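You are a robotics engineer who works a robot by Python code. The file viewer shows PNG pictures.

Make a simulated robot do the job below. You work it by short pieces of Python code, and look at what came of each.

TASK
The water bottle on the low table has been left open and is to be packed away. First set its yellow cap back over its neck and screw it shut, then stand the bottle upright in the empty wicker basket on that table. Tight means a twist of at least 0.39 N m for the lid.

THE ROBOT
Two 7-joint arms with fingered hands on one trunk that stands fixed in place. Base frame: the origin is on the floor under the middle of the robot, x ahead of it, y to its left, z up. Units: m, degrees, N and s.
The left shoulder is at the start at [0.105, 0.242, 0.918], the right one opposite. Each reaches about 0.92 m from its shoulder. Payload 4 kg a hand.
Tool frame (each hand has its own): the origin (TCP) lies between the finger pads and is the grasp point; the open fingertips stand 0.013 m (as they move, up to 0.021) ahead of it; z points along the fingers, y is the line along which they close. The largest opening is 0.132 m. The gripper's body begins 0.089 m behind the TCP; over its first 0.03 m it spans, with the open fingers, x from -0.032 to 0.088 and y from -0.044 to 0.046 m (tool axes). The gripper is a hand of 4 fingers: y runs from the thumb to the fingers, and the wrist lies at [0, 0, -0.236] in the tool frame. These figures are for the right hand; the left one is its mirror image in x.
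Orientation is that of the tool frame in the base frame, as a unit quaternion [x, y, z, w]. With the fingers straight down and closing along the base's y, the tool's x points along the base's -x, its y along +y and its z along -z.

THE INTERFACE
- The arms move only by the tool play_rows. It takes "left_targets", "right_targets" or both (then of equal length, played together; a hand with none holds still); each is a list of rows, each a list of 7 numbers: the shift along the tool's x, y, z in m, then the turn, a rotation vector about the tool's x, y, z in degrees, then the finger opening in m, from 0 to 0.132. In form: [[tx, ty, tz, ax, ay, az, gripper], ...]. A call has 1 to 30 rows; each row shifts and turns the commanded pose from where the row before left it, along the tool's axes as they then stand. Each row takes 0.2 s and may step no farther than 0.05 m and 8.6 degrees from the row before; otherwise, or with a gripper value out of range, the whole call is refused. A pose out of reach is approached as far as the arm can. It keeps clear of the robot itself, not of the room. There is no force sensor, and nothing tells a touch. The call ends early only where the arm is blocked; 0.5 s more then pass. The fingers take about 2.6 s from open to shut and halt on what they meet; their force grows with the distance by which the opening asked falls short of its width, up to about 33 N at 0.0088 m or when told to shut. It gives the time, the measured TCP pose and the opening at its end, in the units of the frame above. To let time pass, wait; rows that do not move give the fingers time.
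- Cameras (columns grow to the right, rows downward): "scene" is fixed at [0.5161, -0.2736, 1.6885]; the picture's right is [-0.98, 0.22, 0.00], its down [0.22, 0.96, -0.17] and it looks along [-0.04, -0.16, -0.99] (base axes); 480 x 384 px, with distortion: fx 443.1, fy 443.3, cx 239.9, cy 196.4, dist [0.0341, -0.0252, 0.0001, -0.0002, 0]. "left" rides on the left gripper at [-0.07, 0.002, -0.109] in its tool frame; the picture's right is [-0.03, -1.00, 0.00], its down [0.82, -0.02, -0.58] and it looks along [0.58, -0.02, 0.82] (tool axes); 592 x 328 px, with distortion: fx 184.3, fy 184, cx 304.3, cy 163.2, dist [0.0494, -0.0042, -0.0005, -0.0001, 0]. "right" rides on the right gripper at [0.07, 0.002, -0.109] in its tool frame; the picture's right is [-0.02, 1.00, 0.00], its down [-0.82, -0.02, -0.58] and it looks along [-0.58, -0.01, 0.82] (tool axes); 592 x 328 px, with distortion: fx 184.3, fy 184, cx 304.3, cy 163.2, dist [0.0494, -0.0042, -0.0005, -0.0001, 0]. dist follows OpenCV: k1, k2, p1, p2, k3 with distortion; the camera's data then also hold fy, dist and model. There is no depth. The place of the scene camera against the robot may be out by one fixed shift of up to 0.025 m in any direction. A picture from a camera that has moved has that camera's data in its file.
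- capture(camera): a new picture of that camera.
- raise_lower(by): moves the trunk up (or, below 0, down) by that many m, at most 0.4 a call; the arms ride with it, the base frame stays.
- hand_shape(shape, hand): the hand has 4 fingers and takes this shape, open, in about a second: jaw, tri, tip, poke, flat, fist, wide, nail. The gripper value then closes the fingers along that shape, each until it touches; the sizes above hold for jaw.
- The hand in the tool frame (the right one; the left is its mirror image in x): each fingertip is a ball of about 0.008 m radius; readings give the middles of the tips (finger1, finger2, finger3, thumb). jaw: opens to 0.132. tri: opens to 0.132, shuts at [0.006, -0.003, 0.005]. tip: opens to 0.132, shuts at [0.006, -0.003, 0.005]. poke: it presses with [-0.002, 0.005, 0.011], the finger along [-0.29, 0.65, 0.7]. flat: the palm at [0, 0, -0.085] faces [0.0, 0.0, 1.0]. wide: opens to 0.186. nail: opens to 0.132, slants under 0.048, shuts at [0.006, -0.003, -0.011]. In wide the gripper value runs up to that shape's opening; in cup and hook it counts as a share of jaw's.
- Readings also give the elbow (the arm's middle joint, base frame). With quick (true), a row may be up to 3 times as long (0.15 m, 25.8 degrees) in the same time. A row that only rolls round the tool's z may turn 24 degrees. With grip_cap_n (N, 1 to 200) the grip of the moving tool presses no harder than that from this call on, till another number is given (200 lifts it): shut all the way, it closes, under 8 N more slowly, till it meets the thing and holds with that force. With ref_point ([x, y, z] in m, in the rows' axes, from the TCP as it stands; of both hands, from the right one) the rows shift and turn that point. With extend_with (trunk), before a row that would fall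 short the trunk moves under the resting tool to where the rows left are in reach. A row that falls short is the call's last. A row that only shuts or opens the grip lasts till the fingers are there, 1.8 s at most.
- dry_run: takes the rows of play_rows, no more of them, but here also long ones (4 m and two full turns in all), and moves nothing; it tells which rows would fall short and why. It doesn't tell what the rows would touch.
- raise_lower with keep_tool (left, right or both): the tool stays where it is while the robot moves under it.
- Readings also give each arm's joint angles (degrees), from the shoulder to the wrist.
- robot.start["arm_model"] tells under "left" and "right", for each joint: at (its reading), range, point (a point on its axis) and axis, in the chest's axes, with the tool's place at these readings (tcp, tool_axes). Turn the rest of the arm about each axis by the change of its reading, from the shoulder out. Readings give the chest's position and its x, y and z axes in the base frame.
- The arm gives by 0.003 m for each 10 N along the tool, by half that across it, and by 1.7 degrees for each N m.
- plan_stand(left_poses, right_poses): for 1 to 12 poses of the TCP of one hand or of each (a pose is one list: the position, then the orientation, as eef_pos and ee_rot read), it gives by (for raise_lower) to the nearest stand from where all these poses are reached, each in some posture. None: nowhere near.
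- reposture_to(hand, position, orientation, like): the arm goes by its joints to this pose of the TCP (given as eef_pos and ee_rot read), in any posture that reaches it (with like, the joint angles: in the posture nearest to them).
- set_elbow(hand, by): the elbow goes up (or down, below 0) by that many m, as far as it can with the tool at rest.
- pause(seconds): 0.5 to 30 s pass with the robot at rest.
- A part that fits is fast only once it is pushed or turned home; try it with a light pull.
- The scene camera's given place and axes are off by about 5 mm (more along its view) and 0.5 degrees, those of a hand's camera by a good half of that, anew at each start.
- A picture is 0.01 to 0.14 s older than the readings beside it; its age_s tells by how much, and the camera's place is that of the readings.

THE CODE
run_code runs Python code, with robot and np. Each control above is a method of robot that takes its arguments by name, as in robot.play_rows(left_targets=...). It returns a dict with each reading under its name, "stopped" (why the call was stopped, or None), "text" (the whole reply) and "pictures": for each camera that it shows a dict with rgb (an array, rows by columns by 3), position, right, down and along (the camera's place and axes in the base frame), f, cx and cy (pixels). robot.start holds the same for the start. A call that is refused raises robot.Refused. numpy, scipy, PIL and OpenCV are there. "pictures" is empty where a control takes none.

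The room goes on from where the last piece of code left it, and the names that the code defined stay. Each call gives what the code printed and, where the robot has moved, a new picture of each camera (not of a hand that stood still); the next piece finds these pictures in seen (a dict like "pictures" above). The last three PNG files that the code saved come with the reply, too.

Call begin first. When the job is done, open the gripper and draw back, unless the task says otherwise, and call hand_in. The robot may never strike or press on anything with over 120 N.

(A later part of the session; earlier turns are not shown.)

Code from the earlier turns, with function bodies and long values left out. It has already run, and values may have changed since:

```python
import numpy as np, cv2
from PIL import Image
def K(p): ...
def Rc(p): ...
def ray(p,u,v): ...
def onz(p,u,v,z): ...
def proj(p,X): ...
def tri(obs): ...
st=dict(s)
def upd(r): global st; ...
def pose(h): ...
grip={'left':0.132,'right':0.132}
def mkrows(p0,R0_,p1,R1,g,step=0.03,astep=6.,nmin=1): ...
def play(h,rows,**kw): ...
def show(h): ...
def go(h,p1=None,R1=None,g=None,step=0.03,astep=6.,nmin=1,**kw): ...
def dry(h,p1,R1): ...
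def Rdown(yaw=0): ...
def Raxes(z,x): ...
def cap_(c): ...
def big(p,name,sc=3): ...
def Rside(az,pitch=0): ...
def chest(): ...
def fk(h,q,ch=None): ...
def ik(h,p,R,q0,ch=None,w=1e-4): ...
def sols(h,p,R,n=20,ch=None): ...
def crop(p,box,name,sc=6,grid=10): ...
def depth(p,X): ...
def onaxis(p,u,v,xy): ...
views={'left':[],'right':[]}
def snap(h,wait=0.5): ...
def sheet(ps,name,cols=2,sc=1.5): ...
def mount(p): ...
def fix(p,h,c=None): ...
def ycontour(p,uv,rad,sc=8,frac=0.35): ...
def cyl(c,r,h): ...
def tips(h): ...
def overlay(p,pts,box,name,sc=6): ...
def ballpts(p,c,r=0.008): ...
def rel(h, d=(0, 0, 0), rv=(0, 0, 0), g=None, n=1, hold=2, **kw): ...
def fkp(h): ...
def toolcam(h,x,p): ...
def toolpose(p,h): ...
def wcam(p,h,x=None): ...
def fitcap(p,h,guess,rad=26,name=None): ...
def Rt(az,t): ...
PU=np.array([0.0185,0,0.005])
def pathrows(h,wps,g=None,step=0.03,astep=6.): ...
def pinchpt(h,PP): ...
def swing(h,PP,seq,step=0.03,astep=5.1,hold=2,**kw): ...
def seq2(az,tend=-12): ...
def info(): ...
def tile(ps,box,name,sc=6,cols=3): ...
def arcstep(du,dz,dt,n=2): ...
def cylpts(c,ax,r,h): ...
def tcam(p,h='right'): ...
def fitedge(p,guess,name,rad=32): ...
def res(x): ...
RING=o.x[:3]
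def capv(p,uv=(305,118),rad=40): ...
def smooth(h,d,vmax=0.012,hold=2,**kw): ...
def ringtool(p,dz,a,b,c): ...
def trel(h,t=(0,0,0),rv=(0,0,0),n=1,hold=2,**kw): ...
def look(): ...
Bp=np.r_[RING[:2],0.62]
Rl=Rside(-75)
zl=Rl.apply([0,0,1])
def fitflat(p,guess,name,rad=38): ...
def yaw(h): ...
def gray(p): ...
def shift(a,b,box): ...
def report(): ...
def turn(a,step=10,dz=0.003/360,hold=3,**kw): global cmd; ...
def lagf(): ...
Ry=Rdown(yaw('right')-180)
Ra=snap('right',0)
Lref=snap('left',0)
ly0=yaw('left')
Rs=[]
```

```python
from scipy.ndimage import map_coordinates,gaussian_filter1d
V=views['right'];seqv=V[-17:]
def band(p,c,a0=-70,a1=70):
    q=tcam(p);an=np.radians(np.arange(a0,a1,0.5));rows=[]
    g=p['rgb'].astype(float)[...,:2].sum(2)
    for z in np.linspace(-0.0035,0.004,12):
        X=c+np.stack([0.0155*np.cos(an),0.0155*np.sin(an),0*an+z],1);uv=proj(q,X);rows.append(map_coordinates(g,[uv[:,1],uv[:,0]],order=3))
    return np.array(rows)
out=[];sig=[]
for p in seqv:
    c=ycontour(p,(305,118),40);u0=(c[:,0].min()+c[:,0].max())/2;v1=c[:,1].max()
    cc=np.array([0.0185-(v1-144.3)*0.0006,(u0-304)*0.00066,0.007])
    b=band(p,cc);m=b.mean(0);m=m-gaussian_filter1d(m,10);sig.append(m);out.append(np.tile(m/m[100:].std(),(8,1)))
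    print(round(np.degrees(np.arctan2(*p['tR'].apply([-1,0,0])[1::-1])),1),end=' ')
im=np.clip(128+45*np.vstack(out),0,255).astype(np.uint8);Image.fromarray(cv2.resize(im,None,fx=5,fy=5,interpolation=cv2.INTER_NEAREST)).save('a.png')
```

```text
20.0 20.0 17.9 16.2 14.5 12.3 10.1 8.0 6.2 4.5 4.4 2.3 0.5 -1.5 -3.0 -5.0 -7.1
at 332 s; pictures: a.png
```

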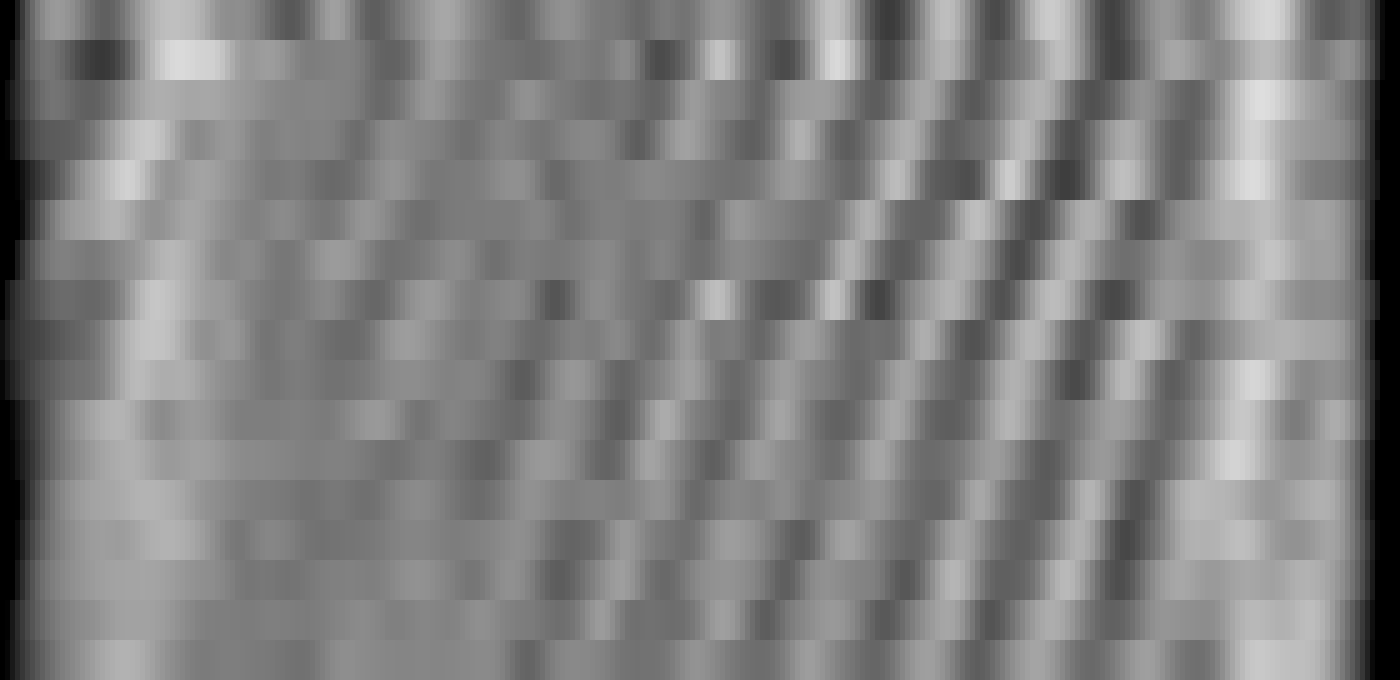

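```python
trel('right',[0,0,0],[0,0,-4],hold=1,ref_point=[0.0187,0,0])
grip['right']=0.045;play('right',[[0,0,0,0,0,0,0.045]]*2)
trel('right',[0,0,-0.04],n=3,hold=0)
grip['left']=0.07;play('left',[[0,0,0,0,0,0,0.07]]*2)
grip['left']=0.12;play('left',[[0,0,0,0,0,0,0.12]]*2)
go('left',Bp-0.085*zl,Rl,step=0.012)
go('left',np.r_[RING[:2],0.68]-0.085*zl,Rl,step=0.015)
go('right',[0.5965,-0.256,0.79],Rdown(105),step=0.01,astep=8)
La=snap('left',0.5);Ra=snap('right',0)
crop(La,(265,15,350,100),'a.png',10);big(La,'b.png',2)
```

```text
right pos [ 0.6153 -0.2571  0.7506] axes x [-0.9983  0.0579 -0.0021] z [ 0.0019 -0.0041 -1.    ] w 0.0199 q [120.7, 45.9, -94.0, 93.3, 97.6, -93.5, -39.3] elb [0.367, -0.4762, 0.9617]
right pos [ 0.6158 -0.2576  0.7909] axes x [-0.9975  0.07   -0.0001] z [-0.0001 -0.002  -1.    ] w 0.0454 q [124.6, 44.8, -93.3, 91.1, 100.6, -97.1, -39.4] elb [0.3678, -0.4677, 0.982]
left pos [ 0.5756 -0.1766  0.6202] axes x [ 0.0009  0.0011 -1.    ] z [ 0.2588 -0.9659 -0.0009] w 0.1203 q [49.0, 12.8, -53.6, 87.0, -70.5, 24.7, -167.8] elb [0.2958, 0.2957, 0.62]
left pos [ 0.5729 -0.1737  0.6783] axes x [ 0.  0. -1.] z [ 0.2598 -0.9657  0.    ] w 0.1203 q [57.7, 18.2, -60.9, 95.4, -78.3, 17.4, -148.8] elb [0.3293, 0.3245, 0.6526]
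right pos [ 0.5966 -0.254   0.7909] axes x [ 0.2635 -0.9647  0.0004] z [ 0.0028  0.0004 -1.    ] w 0.0454 q [121.3, 47.0, -87.9, 96.0, 98.9, -99.7, -145.4] elb [0.3626, -0.4748, 0.9694]
at 346 s; pictures: scene, right, left, a.png, b.png
```

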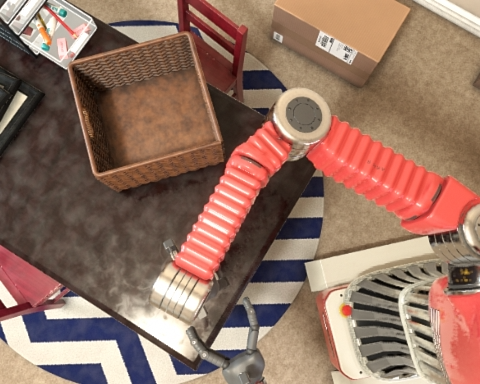

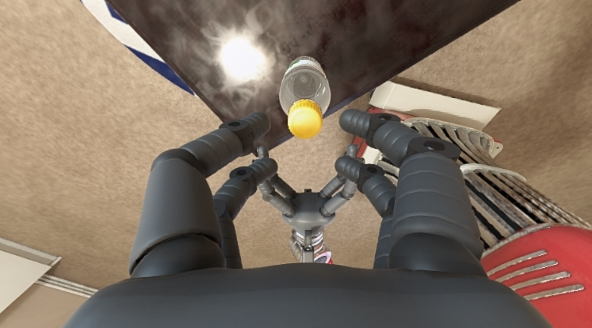

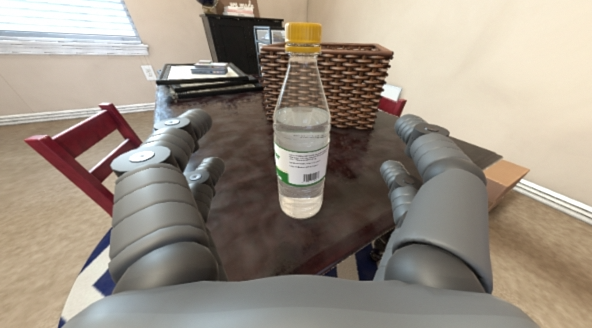

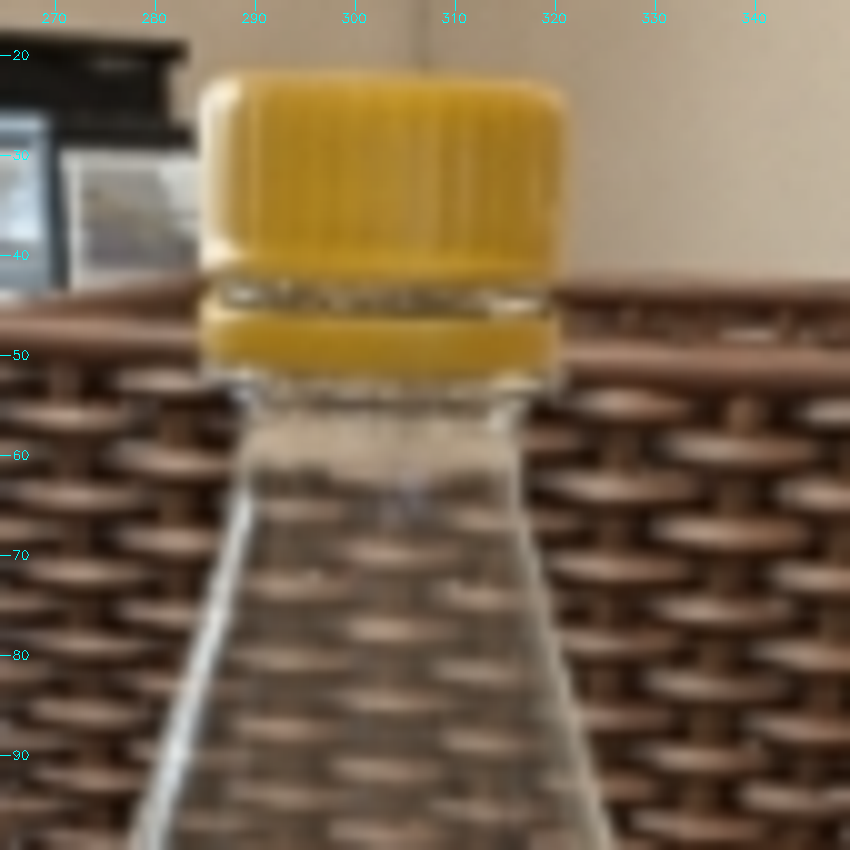

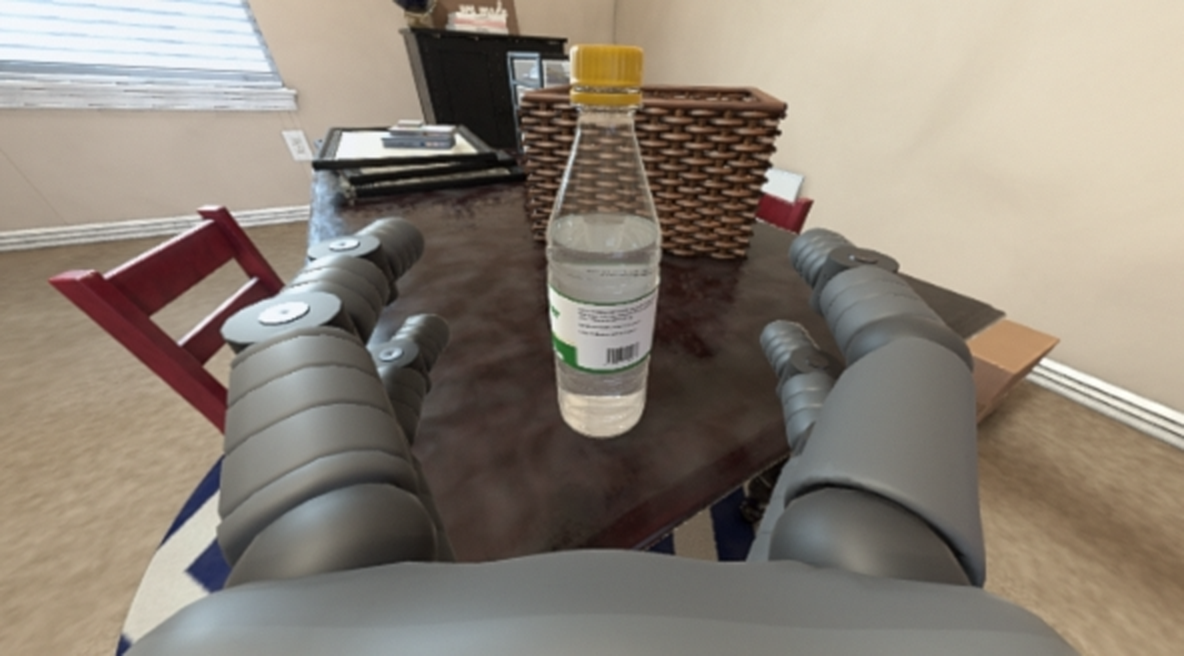

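```python
cw,x=fitflat(Ra,np.r_[0.5965,-0.256,0.7452],'a.png')
go('left',Bp-0.085*zl,Rl,step=0.015)
go('left',np.array([0.5954,-0.2533,0.6208]),Rl,step=0.01)
grip['left']=0.08;play('left',[[0,0,0,0,0,0,0.08]])
La=snap('left',0.5);show('left');big(La,'b.png',2)
trel('right',[x[0],x[1],pose('right')[0][2]-0.7525],n=4,hold=4)
Ra=snap('right',0);cw,x=fitflat(Ra,np.r_[cw[:2],0.7452],'a.png')
```

```text
tool [0.0021 0.0002 0.0461] world [ 0.5974 -0.2566  0.7451] 0.7963841640332134
left pos [ 0.5737 -0.1742  0.622 ] axes x [ 0.0014 -0.0028 -1.    ] z [ 0.2588 -0.9659  0.0031] w 0.1203 q [49.0, 13.2, -53.7, 87.6, -70.5, 24.5, -167.4] elb [0.2924, 0.3006, 0.6185]
left pos [ 0.5956 -0.2538  0.6192] axes x [ 0.0012  0.0062 -1.    ] z [ 0.2577 -0.9662 -0.0057] w 0.1203 q [53.2, 0.4, -54.2, 73.0, -71.4, 24.6, -171.2] elb [0.315, 0.2217, 0.6314]
left pos [ 0.5954 -0.2537  0.6192] axes x [ 0.0012  0.0062 -1.    ] z [ 0.2577 -0.9662 -0.0057] w 0.0799 q [53.2, 0.5, -54.2, 73.1, -71.5, 24.5, -171.0] elb [0.315, 0.2217, 0.6314]
right pos [ 0.5948 -0.259   0.7518] axes x [ 0.2607 -0.9654  0.0028] z [ 0.0004 -0.0028 -1.    ] w 0.0454 q [118.3, 48.3, -90.0, 97.8, 96.5, -95.7, -145.3] elb [0.3604, -0.4853, 0.9536]
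tool [-0.0002 -0.0016  0.0067] world [ 0.5964 -0.2584  0.7451] 1.6197470722580078
at 353 s; pictures: scene, right, left, b.png, a.png
```

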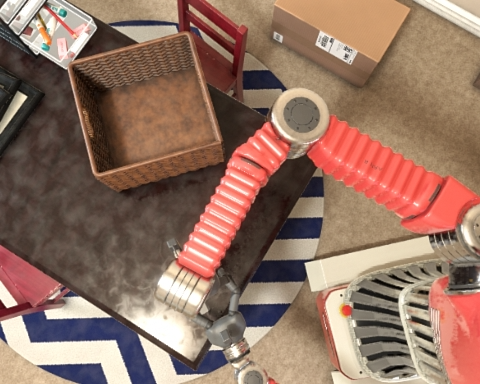

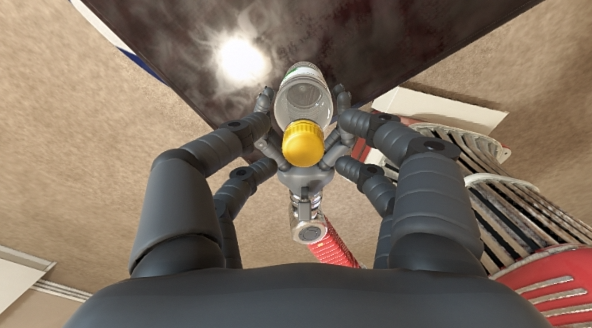

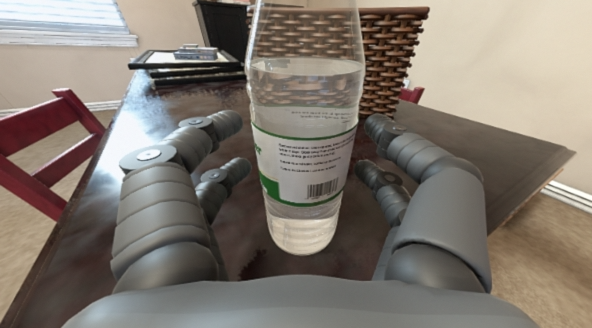

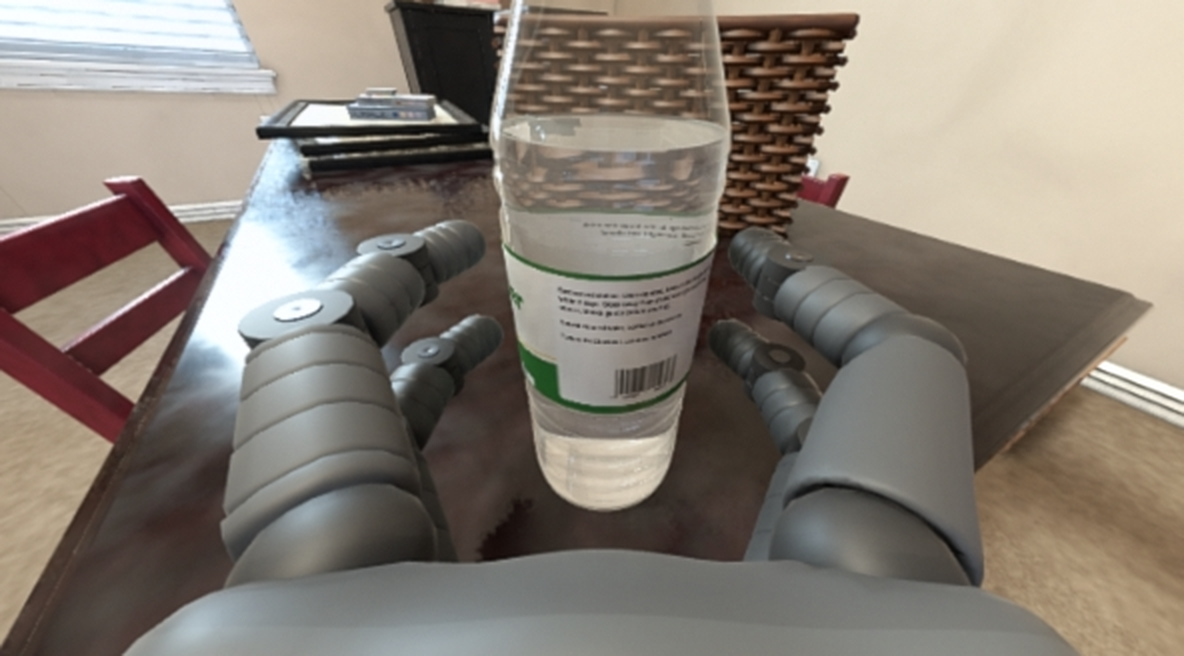

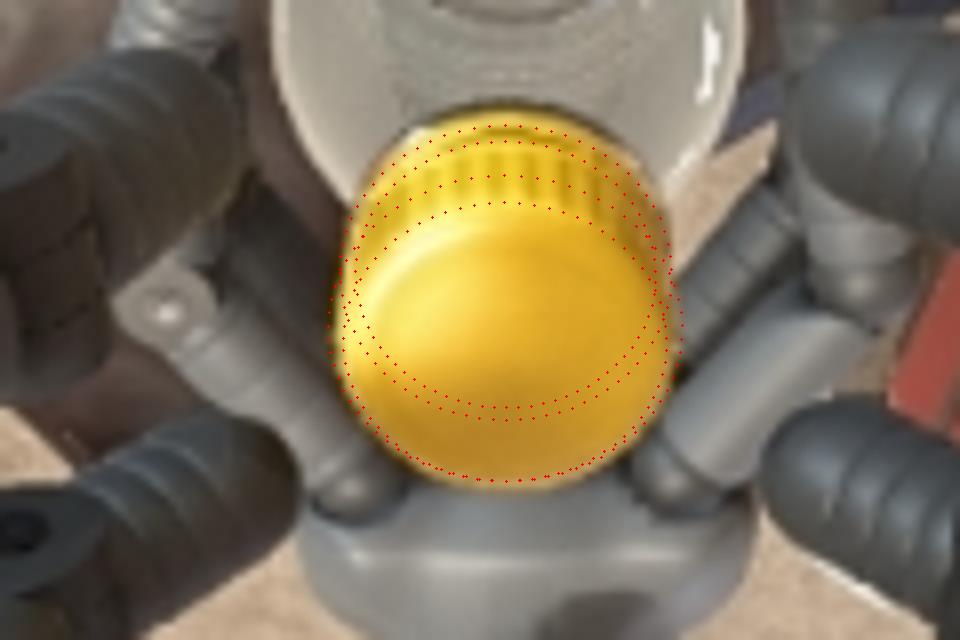

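```python
grip['left']=0.05;play('left',[[0,0,0,0,0,0,0.068]],grip_cap_n=6);play('left',[[0,0,0,0,0,0,0.05]]*2,grip_cap_n=6);play('left',[[0,0,0,0,0,0,0.05]]*4,grip_cap_n=20)
Ra=snap('right',0.5);cw,x=fitflat(Ra,np.r_[cw[:2],0.7452],'a.png')
trel('right',[x[0]-0.0004,x[1],0],hold=4)
Rpre=snap('right',0);Lpre=snap('left',0);ypre=yaw('right')
for g in(0.02,0.0115):
    grip['right']=g;play('right',[[0,0,0,0,0,0,g]],grip_cap_n=8)
play('right',[[0,0,0,0,0,0,grip['right']]]*3)
def radial(): t=np.array(st['right_fingertips']);r_=np.hypot(t[:,0],t[:,1]);return r_.round(4),r_.mean().round(4)
print(radial())
Lref=snap('left',0);Rs=[snap('right',0)];cmd=0;y0=yaw('right');j0=st['right_joint angles'][6]
for i in range(10):
    L=turn(3,dz=0,hold=3)
    far=shift(Lref,L,(195,2,245,50));print('   twist from left',round(-far[0]/4/1.7,2),'from right',round(lagf()/1.7,2),radial())
    if -far[0]/4/1.7>0.62: break
tile(Rs,(265,100,345,180),'a.png',5,4)
```

```text
tool [-0.0006 -0.0013  0.0068] world [ 0.5962 -0.2581  0.7451] 1.3567644375111172
right pos [ 0.5963 -0.2577  0.7528] axes x [ 0.2607 -0.9654  0.0016] z [ 0.0016 -0.0012 -1.    ] w 0.0454 q [118.4, 48.1, -89.9, 97.7, 96.5, -95.7, -145.2] elb [0.3643, -0.4839, 0.9533]
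(array([0.0213, 0.0212, 0.022 , 0.0223]), np.float64(0.0217))
cmd 3 turned 2.77 j7 2.6 far [-0.05  0.02] basket [-0.04  0.11] label [-0.16  0.01] lyaw -75.23 w 0.0145 0.0543 p [ 0.5966 -0.2573  0.7523]
   twist from left 0.01 from right 0.13 (array([0.0206, 0.0212, 0.022 , 0.0223]), np.float64(0.0215))
cmd 6 turned 5.71 j7 5.6 far [-0.29  0.04] basket [-0.36 -0.02] label [-0.22  0.1 ] lyaw -75.23 w 0.014 0.0543 p [ 0.5957 -0.2562  0.7524]
   twist from left 0.04 from right 0.17 (array([0.0208, 0.0212, 0.0225, 0.0213]), np.float64(0.0215))
cmd 9 turned 8.95 j7 9.1 far [-0.64 -0.12] basket [-0.57  0.15] label [-0.35  0.06] lyaw -75.18 w 0.0138 0.0543 p [ 0.5959 -0.2561  0.7524]
   twist from left 0.09 from right 0.03 (array([0.0208, 0.0212, 0.021 , 0.0213]), np.float64(0.0211))
cmd 12 turned 11.95 j7 12.0 far [-0.8   0.09] basket [-0.8  -0.06] label [-0.38  0.13] lyaw -75.29 w 0.012 0.0543 p [ 0.5965 -0.2561  0.7521]
   twist from left 0.12 from right 0.03 (array([0.0207, 0.0225, 0.0214, 0.0218]), np.float64(0.0216))
cmd 15 turned 14.87 j7 15.0 far [-0.85  0.14] basket [-0.89 -0.02] label [-0.5   0.22] lyaw -75.23 w 0.0106 0.0543 p [ 0.5965 -0.2559  0.7518]
   twist from left 0.13 from right 0.08 (array([0.0207, 0.0225, 0.0215, 0.0224]), np.float64(0.0218))
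cmd 18 turned 17.87 j7 17.8 far [-0.89  0.12] basket [-0.95  0.06] label [-0.42  0.19] lyaw -75.46 w 0.0091 0.0543 p [ 0.5959 -0.257   0.7524]
   twist from left 0.13 from right 0.08 (array([0.0207, 0.0229, 0.0212, 0.0224]), np.float64(0.0218))
cmd 21 turned 20.63 j7 20.8 far [-1.06  0.17] basket [-1.18  0.03] label [-0.5   0.24] lyaw -75.29 w 0.0093 0.0543 p [ 0.5957 -0.257   0.7527]
   twist from left 0.16 from right 0.22 (array([0.0207, 0.0225, 0.0212, 0.0224]), np.float64(0.0217))
cmd 24 turned 23.71 j7 23.9 far [-1.12  0.04] basket [-1.35  0.05] label [-0.39  0.2 ] lyaw -75.41 w 0.0094 0.0543 p [ 0.5958 -0.2568  0.7524]
   twist from left 0.16 from right 0.17 (array([0.0209, 0.0225, 0.0212, 0.0235]), np.float64(0.022))
cmd 27 turned 26.47 j7 26.5 far [-1.15 -0.13] basket [-1.29  0.25] label [-0.44  0.23] lyaw -75.23 w 0.0095 0.0544 p [ 0.5963 -0.2568  0.7522]
   twist from left 0.17 from right 0.31 (array([0.0206, 0.0225, 0.0214, 0.0235]), np.float64(0.022))
cmd 30 turned 29.49 j7 29.5 far [-1.24 -0.02] basket [-1.49  0.23] label [-0.5   0.29] lyaw -75.41 w 0.0094 0.0544 p [ 0.5958 -0.2567  0.7522]
   twist from left 0.18 from right 0.3 (array([0.0204, 0.0225, 0.0214, 0.0235]), np.float64(0.022))
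at 372 s; pictures: scene, right, left, a.png
```

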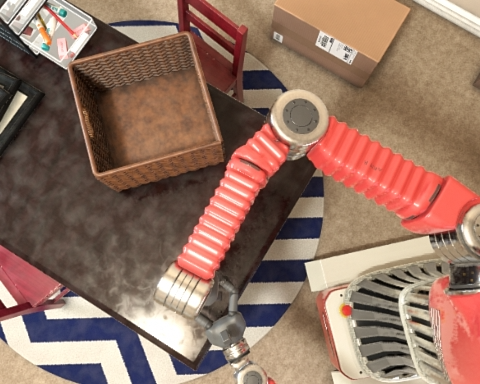

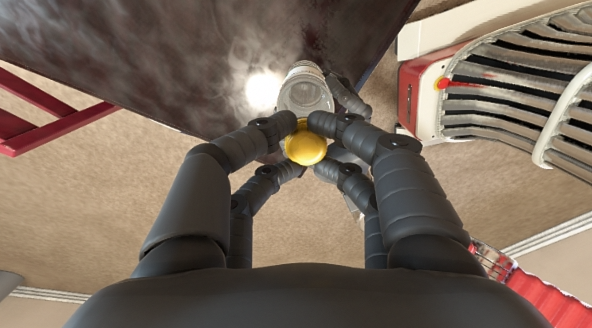

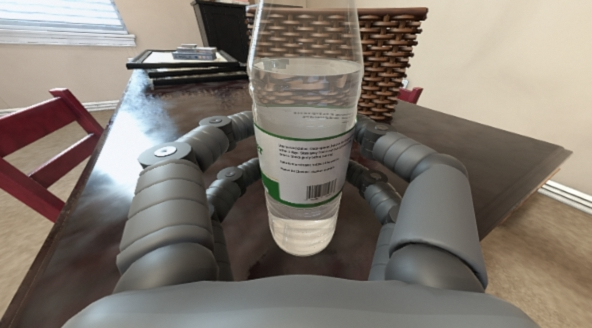

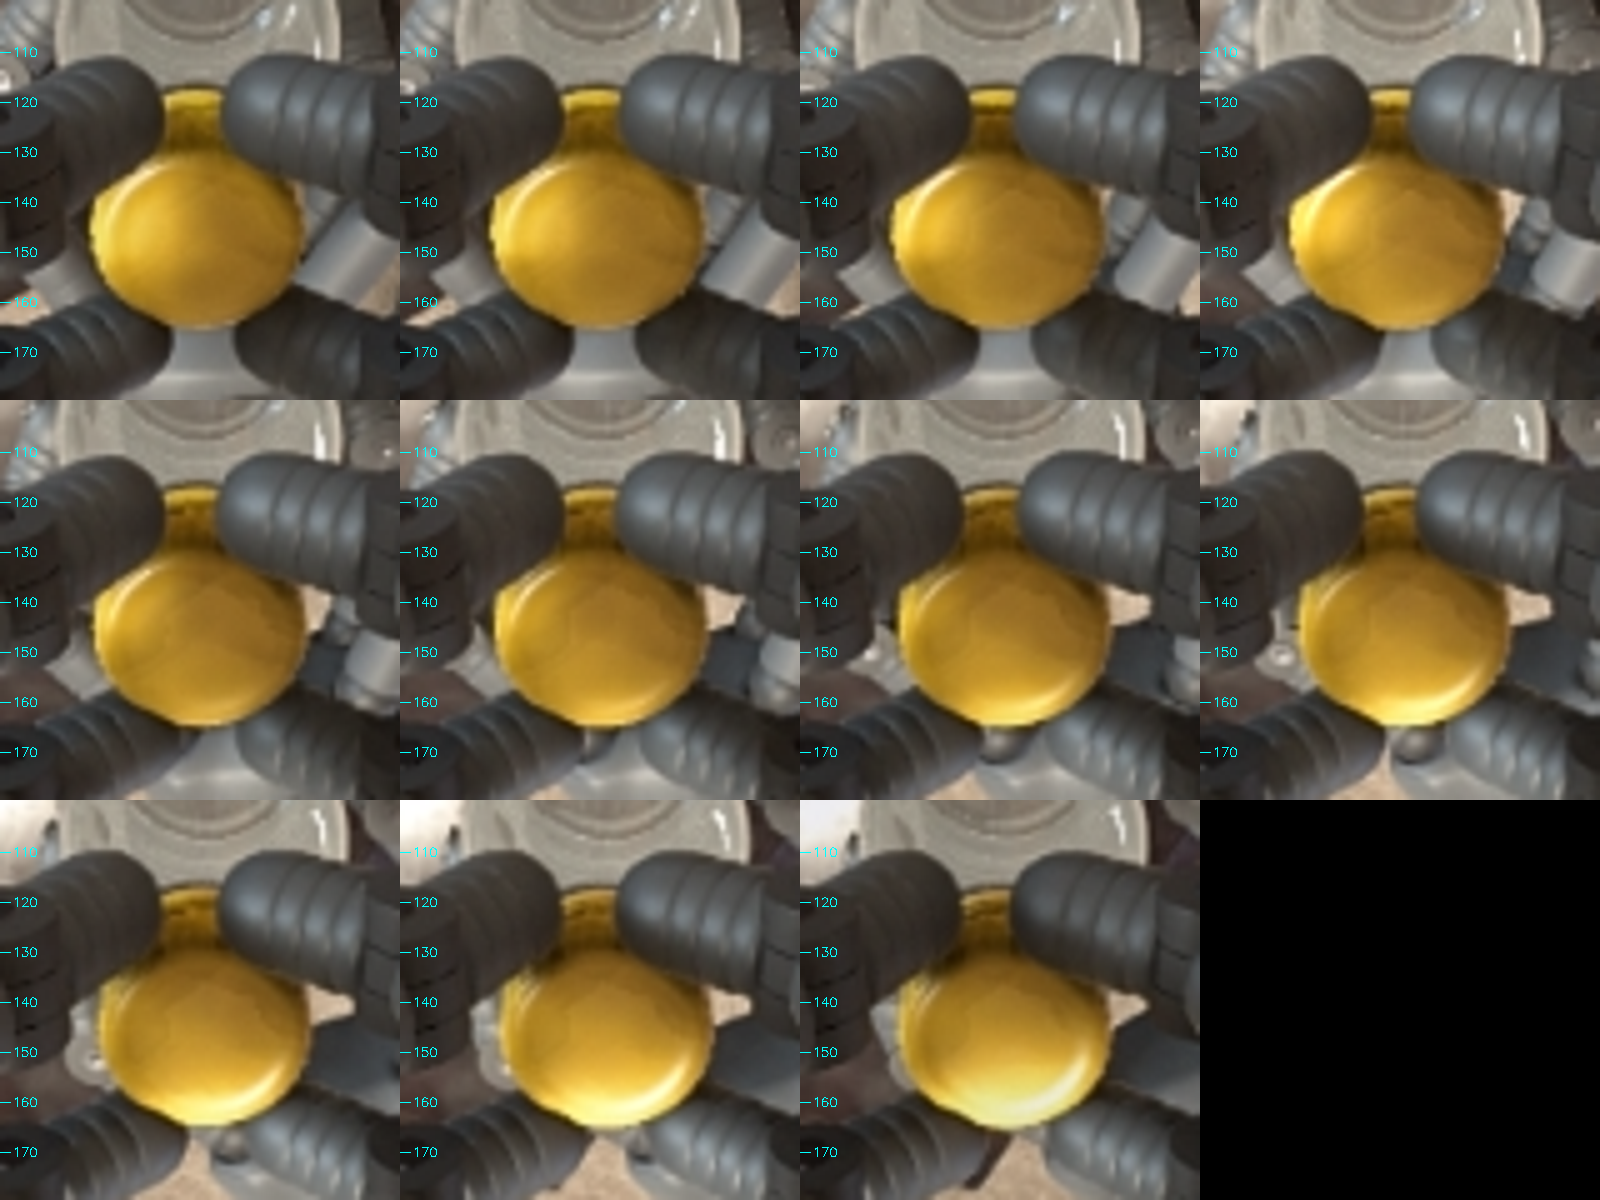

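```python
grip['right']=0.0454;play('right',[[0,0,0,0,0,0,0.0454]]*2)
trel('right',[0,0,0],[0,0,-30],n=3,hold=4)
Rpost=snap('right',0);Lpost=snap('left',0);print('yaw',ypre,yaw('right'),'label',shift(Lpre,Lpost,(278,143,342,205)))
def ribs(p,pinch=False):
    c=ycontour(p,(305,118) if pinch else (305,142),40);u0=(c[:,0].min()+c[:,0].max())/2;v1=c[:,1].max()
    cc=np.array([0.0185-(v1-144.3)*0.0006,(u0-304)*0.00066,0.007]) if pinch else np.array([-(v1-165.3)*0.0008,(u0-304.6)*0.00072,0.007])
    m=band(p,cc).mean(0);m=m-gaussian_filter1d(m,10);an=np.arange(-70,70,0.5);k=abs(an)<45
    z=(m[k]*np.hanning(k.sum())*np.exp(-2j*np.pi*an[k]/11.25)).sum();ph=-np.angle(z)/2/np.pi*11.25
    y=np.degrees(np.arctan2(*p['tR'].apply([1,0,0])[1::-1]))
    return round(ph,2),round((y-ph)%11.25,2),round(abs(z))
print('rib phase (tool, world, strength)',ribs(Rpre),ribs(Rpost))
tile([Rpre,Rpost],(275,110,335,170),'a.png',10,2)
trel('right',[-0.0187,0,0.0005],n=3,hold=4)
Ra=snap('right',0);cw,x=fitflat(Ra,np.r_[cw[:2],0.7452],'b.png');print(ribs(Ra,True))
```

```text
right pos [ 0.5957 -0.257   0.7519] axes x [ 0.2607 -0.9654  0.0016] z [ 0.0016 -0.0012 -1.    ] w 0.0454 q [117.9, 47.9, -89.3, 97.5, 96.3, -96.1, -145.2] elb [0.3642, -0.484, 0.9553]
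yaw -74.88572799531153 -74.88572799531153 label [0.158 0.009]
rib phase (tool, world, strength) (np.float64(4.58), np.float64(10.54), 863) (np.float64(5.18), np.float64(9.94), 948)
right pos [ 0.5922 -0.2394  0.7516] axes x [ 0.2607 -0.9654  0.0016] z [ 0.0016 -0.0012 -1.    ] w 0.0454 q [117.7, 46.3, -88.9, 98.5, 96.4, -96.1, -142.5] elb [0.3674, -0.4791, 0.9538]
tool [0.019  0.001  0.0071] world [ 0.5971 -0.257   0.745 ] 1.5177375538825117
(np.float64(5.1), np.float64(10.02), 771)
at 377 s; pictures: scene, right, left, a.png, b.png
```

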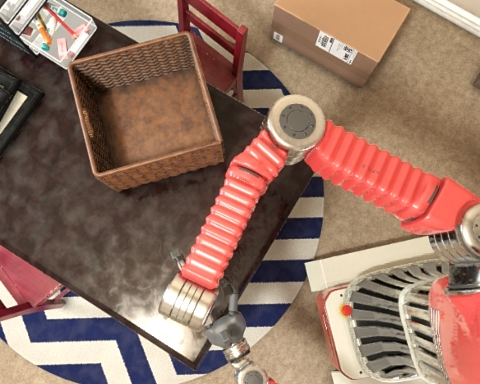

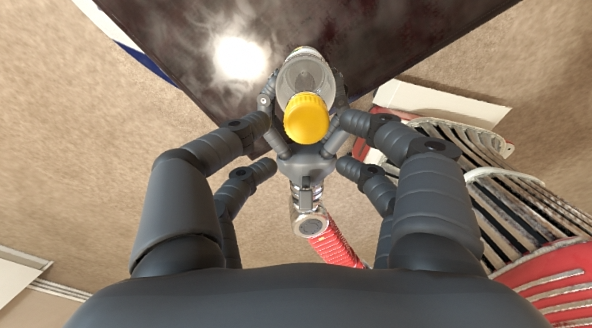

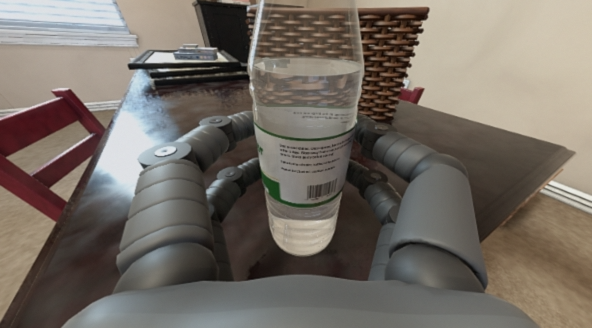

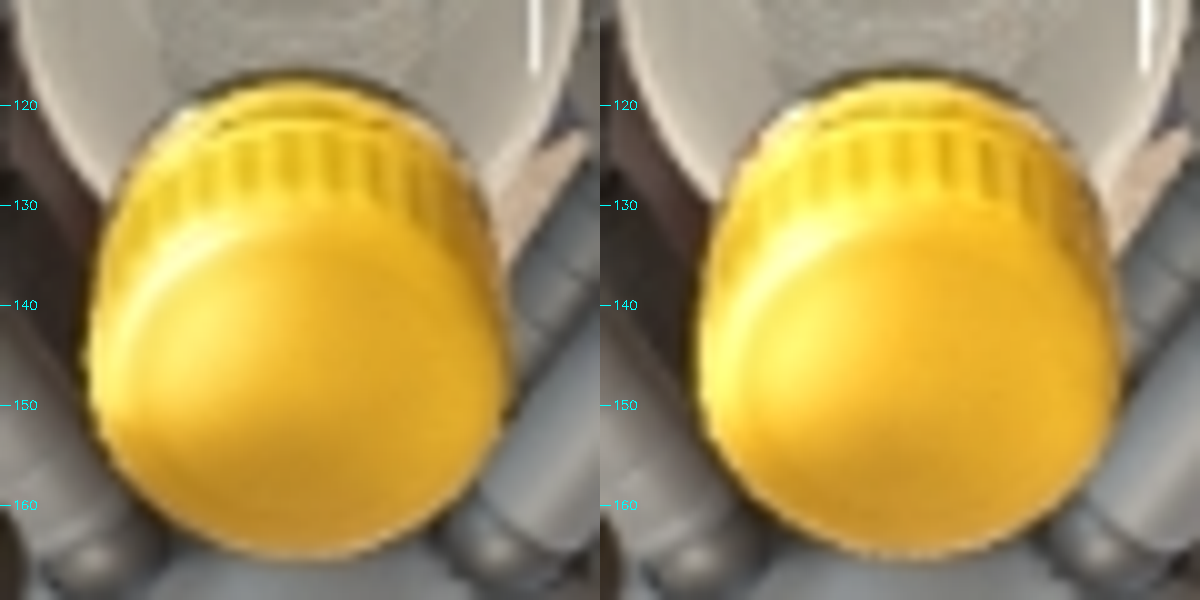

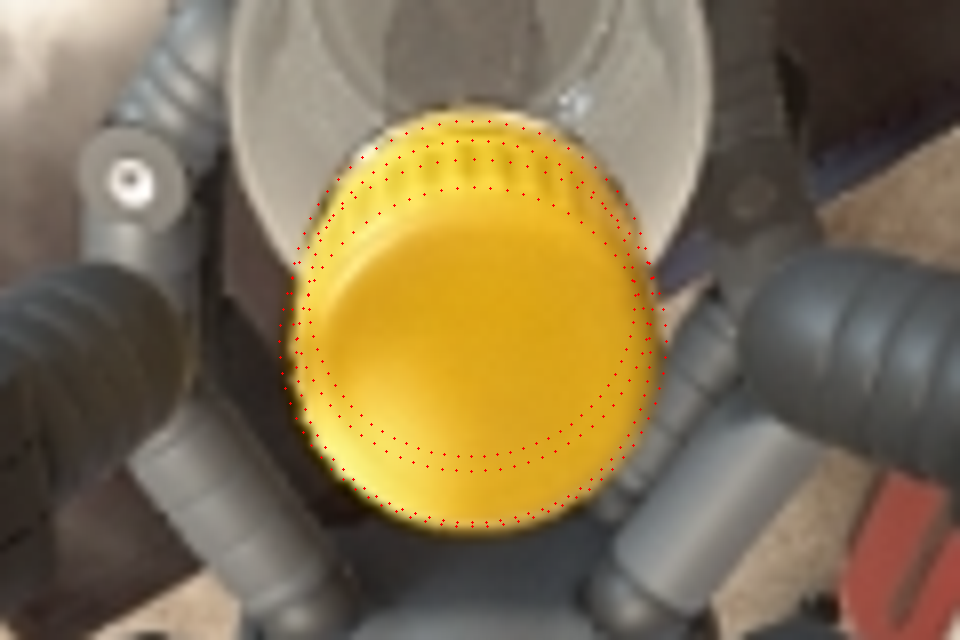

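```python
trel('right',[0,0.001,0],hold=3)
Rpre=snap('right',0);Lpre=snap('left',0);print(ribs(Rpre,True))
for g,f in((0.032,6),(0.02,6),(0.0,33)):
    grip['right']=g;play('right',[[0,0,0,0,0,0,g]]*2,grip_cap_n=f)
Lref=snap('left',0);Rs=[snap('right',0)];cmd=0;y0=yaw('right');j0=st['right_joint angles'][6];print(ribs(Rs[0],True),st['right_fingertips'])
for i in range(14):
    L=turn(2,dz=0,hold=2,ref_point=[0.0187,0,0])
    far=shift(Lref,L,(195,2,245,50));print('   twist from left',round(-far[0]/4/1.7,2),'from right',round(lagf()/1.7,2),'ribs',ribs(Rs[-1],True))
    if -far[0]/4/1.7>0.78: break
print(st['right_fingertips'])
```

```text
right pos [ 0.5897 -0.2388  0.7526] axes x [ 0.2607 -0.9654  0.0016] z [ 0.0016 -0.0012 -1.    ] w 0.0454 q [117.7, 46.6, -88.8, 98.9, 96.4, -96.1, -142.4] elb [0.3682, -0.4754, 0.9526]
(np.float64(5.08), np.float64(10.04), 716)
(np.float64(5.41), np.float64(9.87), 846) [[0.0181, 0.0211, 0.006], [-0.0183, 0.0051, -0.0015], [-0.018, -0.0038, -0.0011], [0.0185, -0.0187, 0.0055]]
cmd 2 turned 2.04 j7 1.9 far [-0.32  0.18] basket [-0.47  0.69] label [-0.35  0.13] lyaw -75.23 w 0.0218 0.0544 p [ 0.5929 -0.2378  0.7522]
   twist from left 0.05 from right -0.02 ribs (np.float64(3.69), np.float64(9.54), 758)
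cmd 4 turned 3.67 j7 3.5 far [-0.88  0.07] basket [-0.94  0.58] label [-0.48  0.19] lyaw -75.52 w 0.0218 0.0544 p [ 0.5931 -0.2376  0.7523]
   twist from left 0.13 from right 0.2 ribs (np.float64(2.45), np.float64(9.16), 816)
cmd 6 turned 5.94 j7 5.7 far [-1.31  0.02] basket [-1.41  0.4 ] label [-0.62  0.22] lyaw -75.29 w 0.0218 0.0544 p [ 0.5947 -0.2382  0.7519]
   twist from left 0.19 from right 0.03 ribs (np.float64(1.06), np.float64(8.28), 858)
cmd 8 turned 7.57 j7 7.1 far [-1.82  0.48] basket [-1.89  0.71] label [-0.71  0.29] lyaw -75.52 w 0.0218 0.0544 p [ 0.5946 -0.238   0.7523]
   twist from left 0.27 from right 0.25 ribs (np.float64(-0.19), np.float64(7.9), 789)
cmd 10 turned 9.85 j7 9.4 far [-1.92  0.37] basket [-1.92  0.71] label [-0.81  0.48] lyaw -75.52 w 0.0218 0.0544 p [ 0.5939 -0.2372  0.7506]
   twist from left 0.28 from right 0.09 ribs (np.float64(-2.38), np.float64(7.81), 795)
cmd 12 turned 11.14 j7 10.5 far [-2.41  0.12] basket [-2.39  0.8 ] label [-0.99  0.43] lyaw -75.75 w 0.0217 0.0543 p [ 0.5949 -0.2376  0.751 ]
   twist from left 0.35 from right 0.51 ribs (np.float64(-3.77), np.float64(7.9), 730)
cmd 14 turned 13.17 j7 12.5 far [-2.95 -0.  ] basket [-2.81  0.89] label [-1.15  0.51] lyaw -75.7 w 0.0217 0.0543 p [ 0.5964 -0.2372  0.7526]
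   twist from left 0.43 from right 0.49 ribs (np.float64(-5.58), np.float64(7.69), 706)
cmd 16 turned 15.6 j7 14.7 far [-2.02  0.75] basket [-2.32  1.21] label [-1.05  0.86] lyaw -75.57 w 0.0216 0.0543 p [ 0.5963 -0.2374  0.7529]
   twist from left 0.3 from right 0.24 ribs (np.float64(1.4), np.float64(9.53), 493)
cmd 18 turned 17.46 j7 16.8 far [-2.64  0.23] basket [-2.61  0.98] label [-1.22  0.85] lyaw -75.64 w 0.0215 0.0543 p [ 0.5969 -0.2375  0.7523]
   twist from left 0.39 from right 0.31 ribs (np.float64(0.24), np.float64(8.82), 527)
cmd 20 turned 19.41 j7 18.5 far [-3.4   0.22] basket [-3.41  1.23] label [-1.54  0.79] lyaw -75.81 w 0.0216 0.0543 p [ 0.5973 -0.2382  0.7509]
   twist from left 0.5 from right 0.35 ribs (np.float64(-0.82), np.float64(7.93), 457)
cmd 22 turned 21.44 j7 20.4 far [-3.37  0.34] basket [-3.37  1.4 ] label [-1.68  1.04] lyaw -75.81 w 0.0216 0.0543 p [ 0.5978 -0.2384  0.7504]
   twist from left 0.5 from right 0.33 ribs (np.float64(-3.02), np.float64(8.11), 377)
cmd 24 turned 23.39 j7 22.5 far [-3.06  0.72] basket [-3.3   1.62] label [-1.76  1.26] lyaw -75.75 w 0.0215 0.0543 p [ 0.5978 -0.2384  0.7506]
   twist from left 0.45 from right 0.36 ribs (np.float64(-4.97), np.float64(8.11), 293)
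cmd 26 turned 25.41 j7 24.4 far [-3.22  0.42] basket [-3.46  1.58] label [-1.94  1.37] lyaw -75.81 w 0.0215 0.0543 p [ 0.5995 -0.2388  0.7522]
   twist from left 0.47 from right 0.34 ribs (np.float64(4.68), np.float64(7.68), 276)
cmd 28 turned 27.94 j7 26.8 far [0.13 1.58] basket [-0.91  3.  ] label [-1.82  2.13] lyaw -75.12 w 0.0203 0.054 p [ 0.6    -0.239   0.7524]
   twist from left -0.02 from right 0.04 ribs (np.float64(0.52), np.float64(9.32), 60)
[[0.0181, 0.0165, 0.004], [-0.0183, 0.0051, -0.0015], [-0.018, -0.0038, -0.0011], [0.0191, -0.0178, 0.0037]]
at 395 s; pictures: scene, right, left
```

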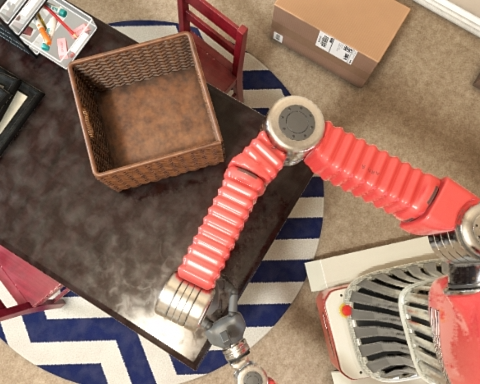

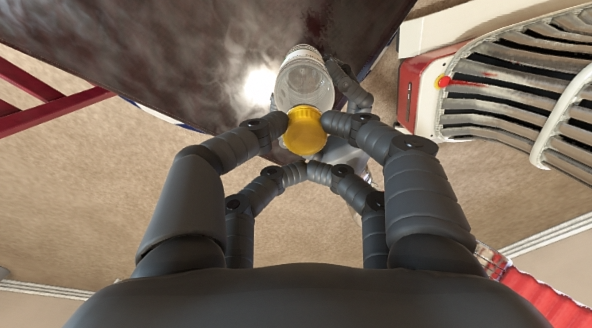

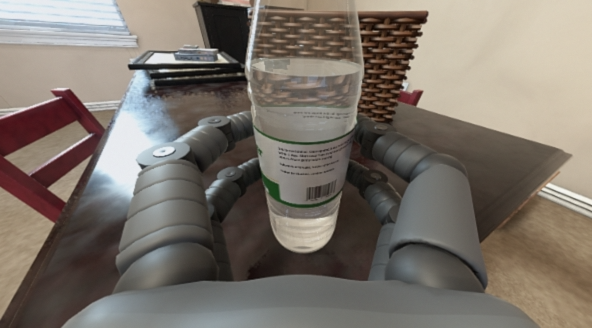

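```python
grip['right']=0.045;play('right',[[0,0,0,0,0,0,0.045]]*2)
trel('right',[0,0,-0.02],n=2,hold=1)
grip['left']=0.068;play('left',[[0,0,0,0,0,0,0.068]]*2,grip_cap_n=6)
La=snap('left',0.7)
go('right',[0.5965,-0.257,0.772],Rdown(105),step=0.01,astep=8)
grip['left']=0.05;play('left',[[0,0,0,0,0,0,0.05]]*2,grip_cap_n=6);play('left',[[0,0,0,0,0,0,0.05]]*4,grip_cap_n=20)
Ra=snap('right',0.5);cw,x=fitflat(Ra,np.r_[0.5965,-0.257,0.7452],'a.png')
trel('right',[x[0]-0.0004,x[1],pose('right')[0][2]-0.7515],n=4,hold=4)
Ra=snap('right',0);cw,x=fitflat(Ra,np.r_[cw[:2],0.7452],'a.png');Lb=snap('left',0)
print(ribs(Ra),shift(Lpre,Lb,(278,143,342,205)));big(Lb,'b.png',2)
```

```text
right pos [ 0.5997 -0.2379  0.7728] axes x [-0.2192 -0.9757  0.0006] z [ 0.0069 -0.0022 -1.    ] w 0.0454 q [120.6, 45.2, -90.0, 96.1, 98.3, -96.7, -115.9] elb [0.3733, -0.4717, 0.9709]
right pos [ 0.5958 -0.257   0.7727] axes x [ 0.2553 -0.9669  0.0012] z [-0.0012 -0.0016 -1.    ] w 0.0454 q [120.4, 47.6, -89.9, 96.6, 98.2, -97.1, -145.2] elb [0.3612, -0.4835, 0.9643]
tool [0.     0.     0.0274] world [ 0.5965 -0.257   0.7451] 1.0271295986140103
right pos [ 0.597  -0.2573  0.7521] axes x [ 0.2553 -0.9669  0.0012] z [-0.0012 -0.0016 -1.    ] w 0.0454 q [118.3, 48.0, -90.3, 97.5, 96.5, -95.3, -145.0] elb [0.365, -0.4856, 0.9567]
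tool [0.0001 0.0004 0.0069] world [ 0.5969 -0.2574  0.7451] 1.4183260796204422
(np.float64(-5.26), np.float64(8.81), 1033) [-0.7635 -0.1477]
at 407 s; pictures: scene, right, left, a.png, b.png
```

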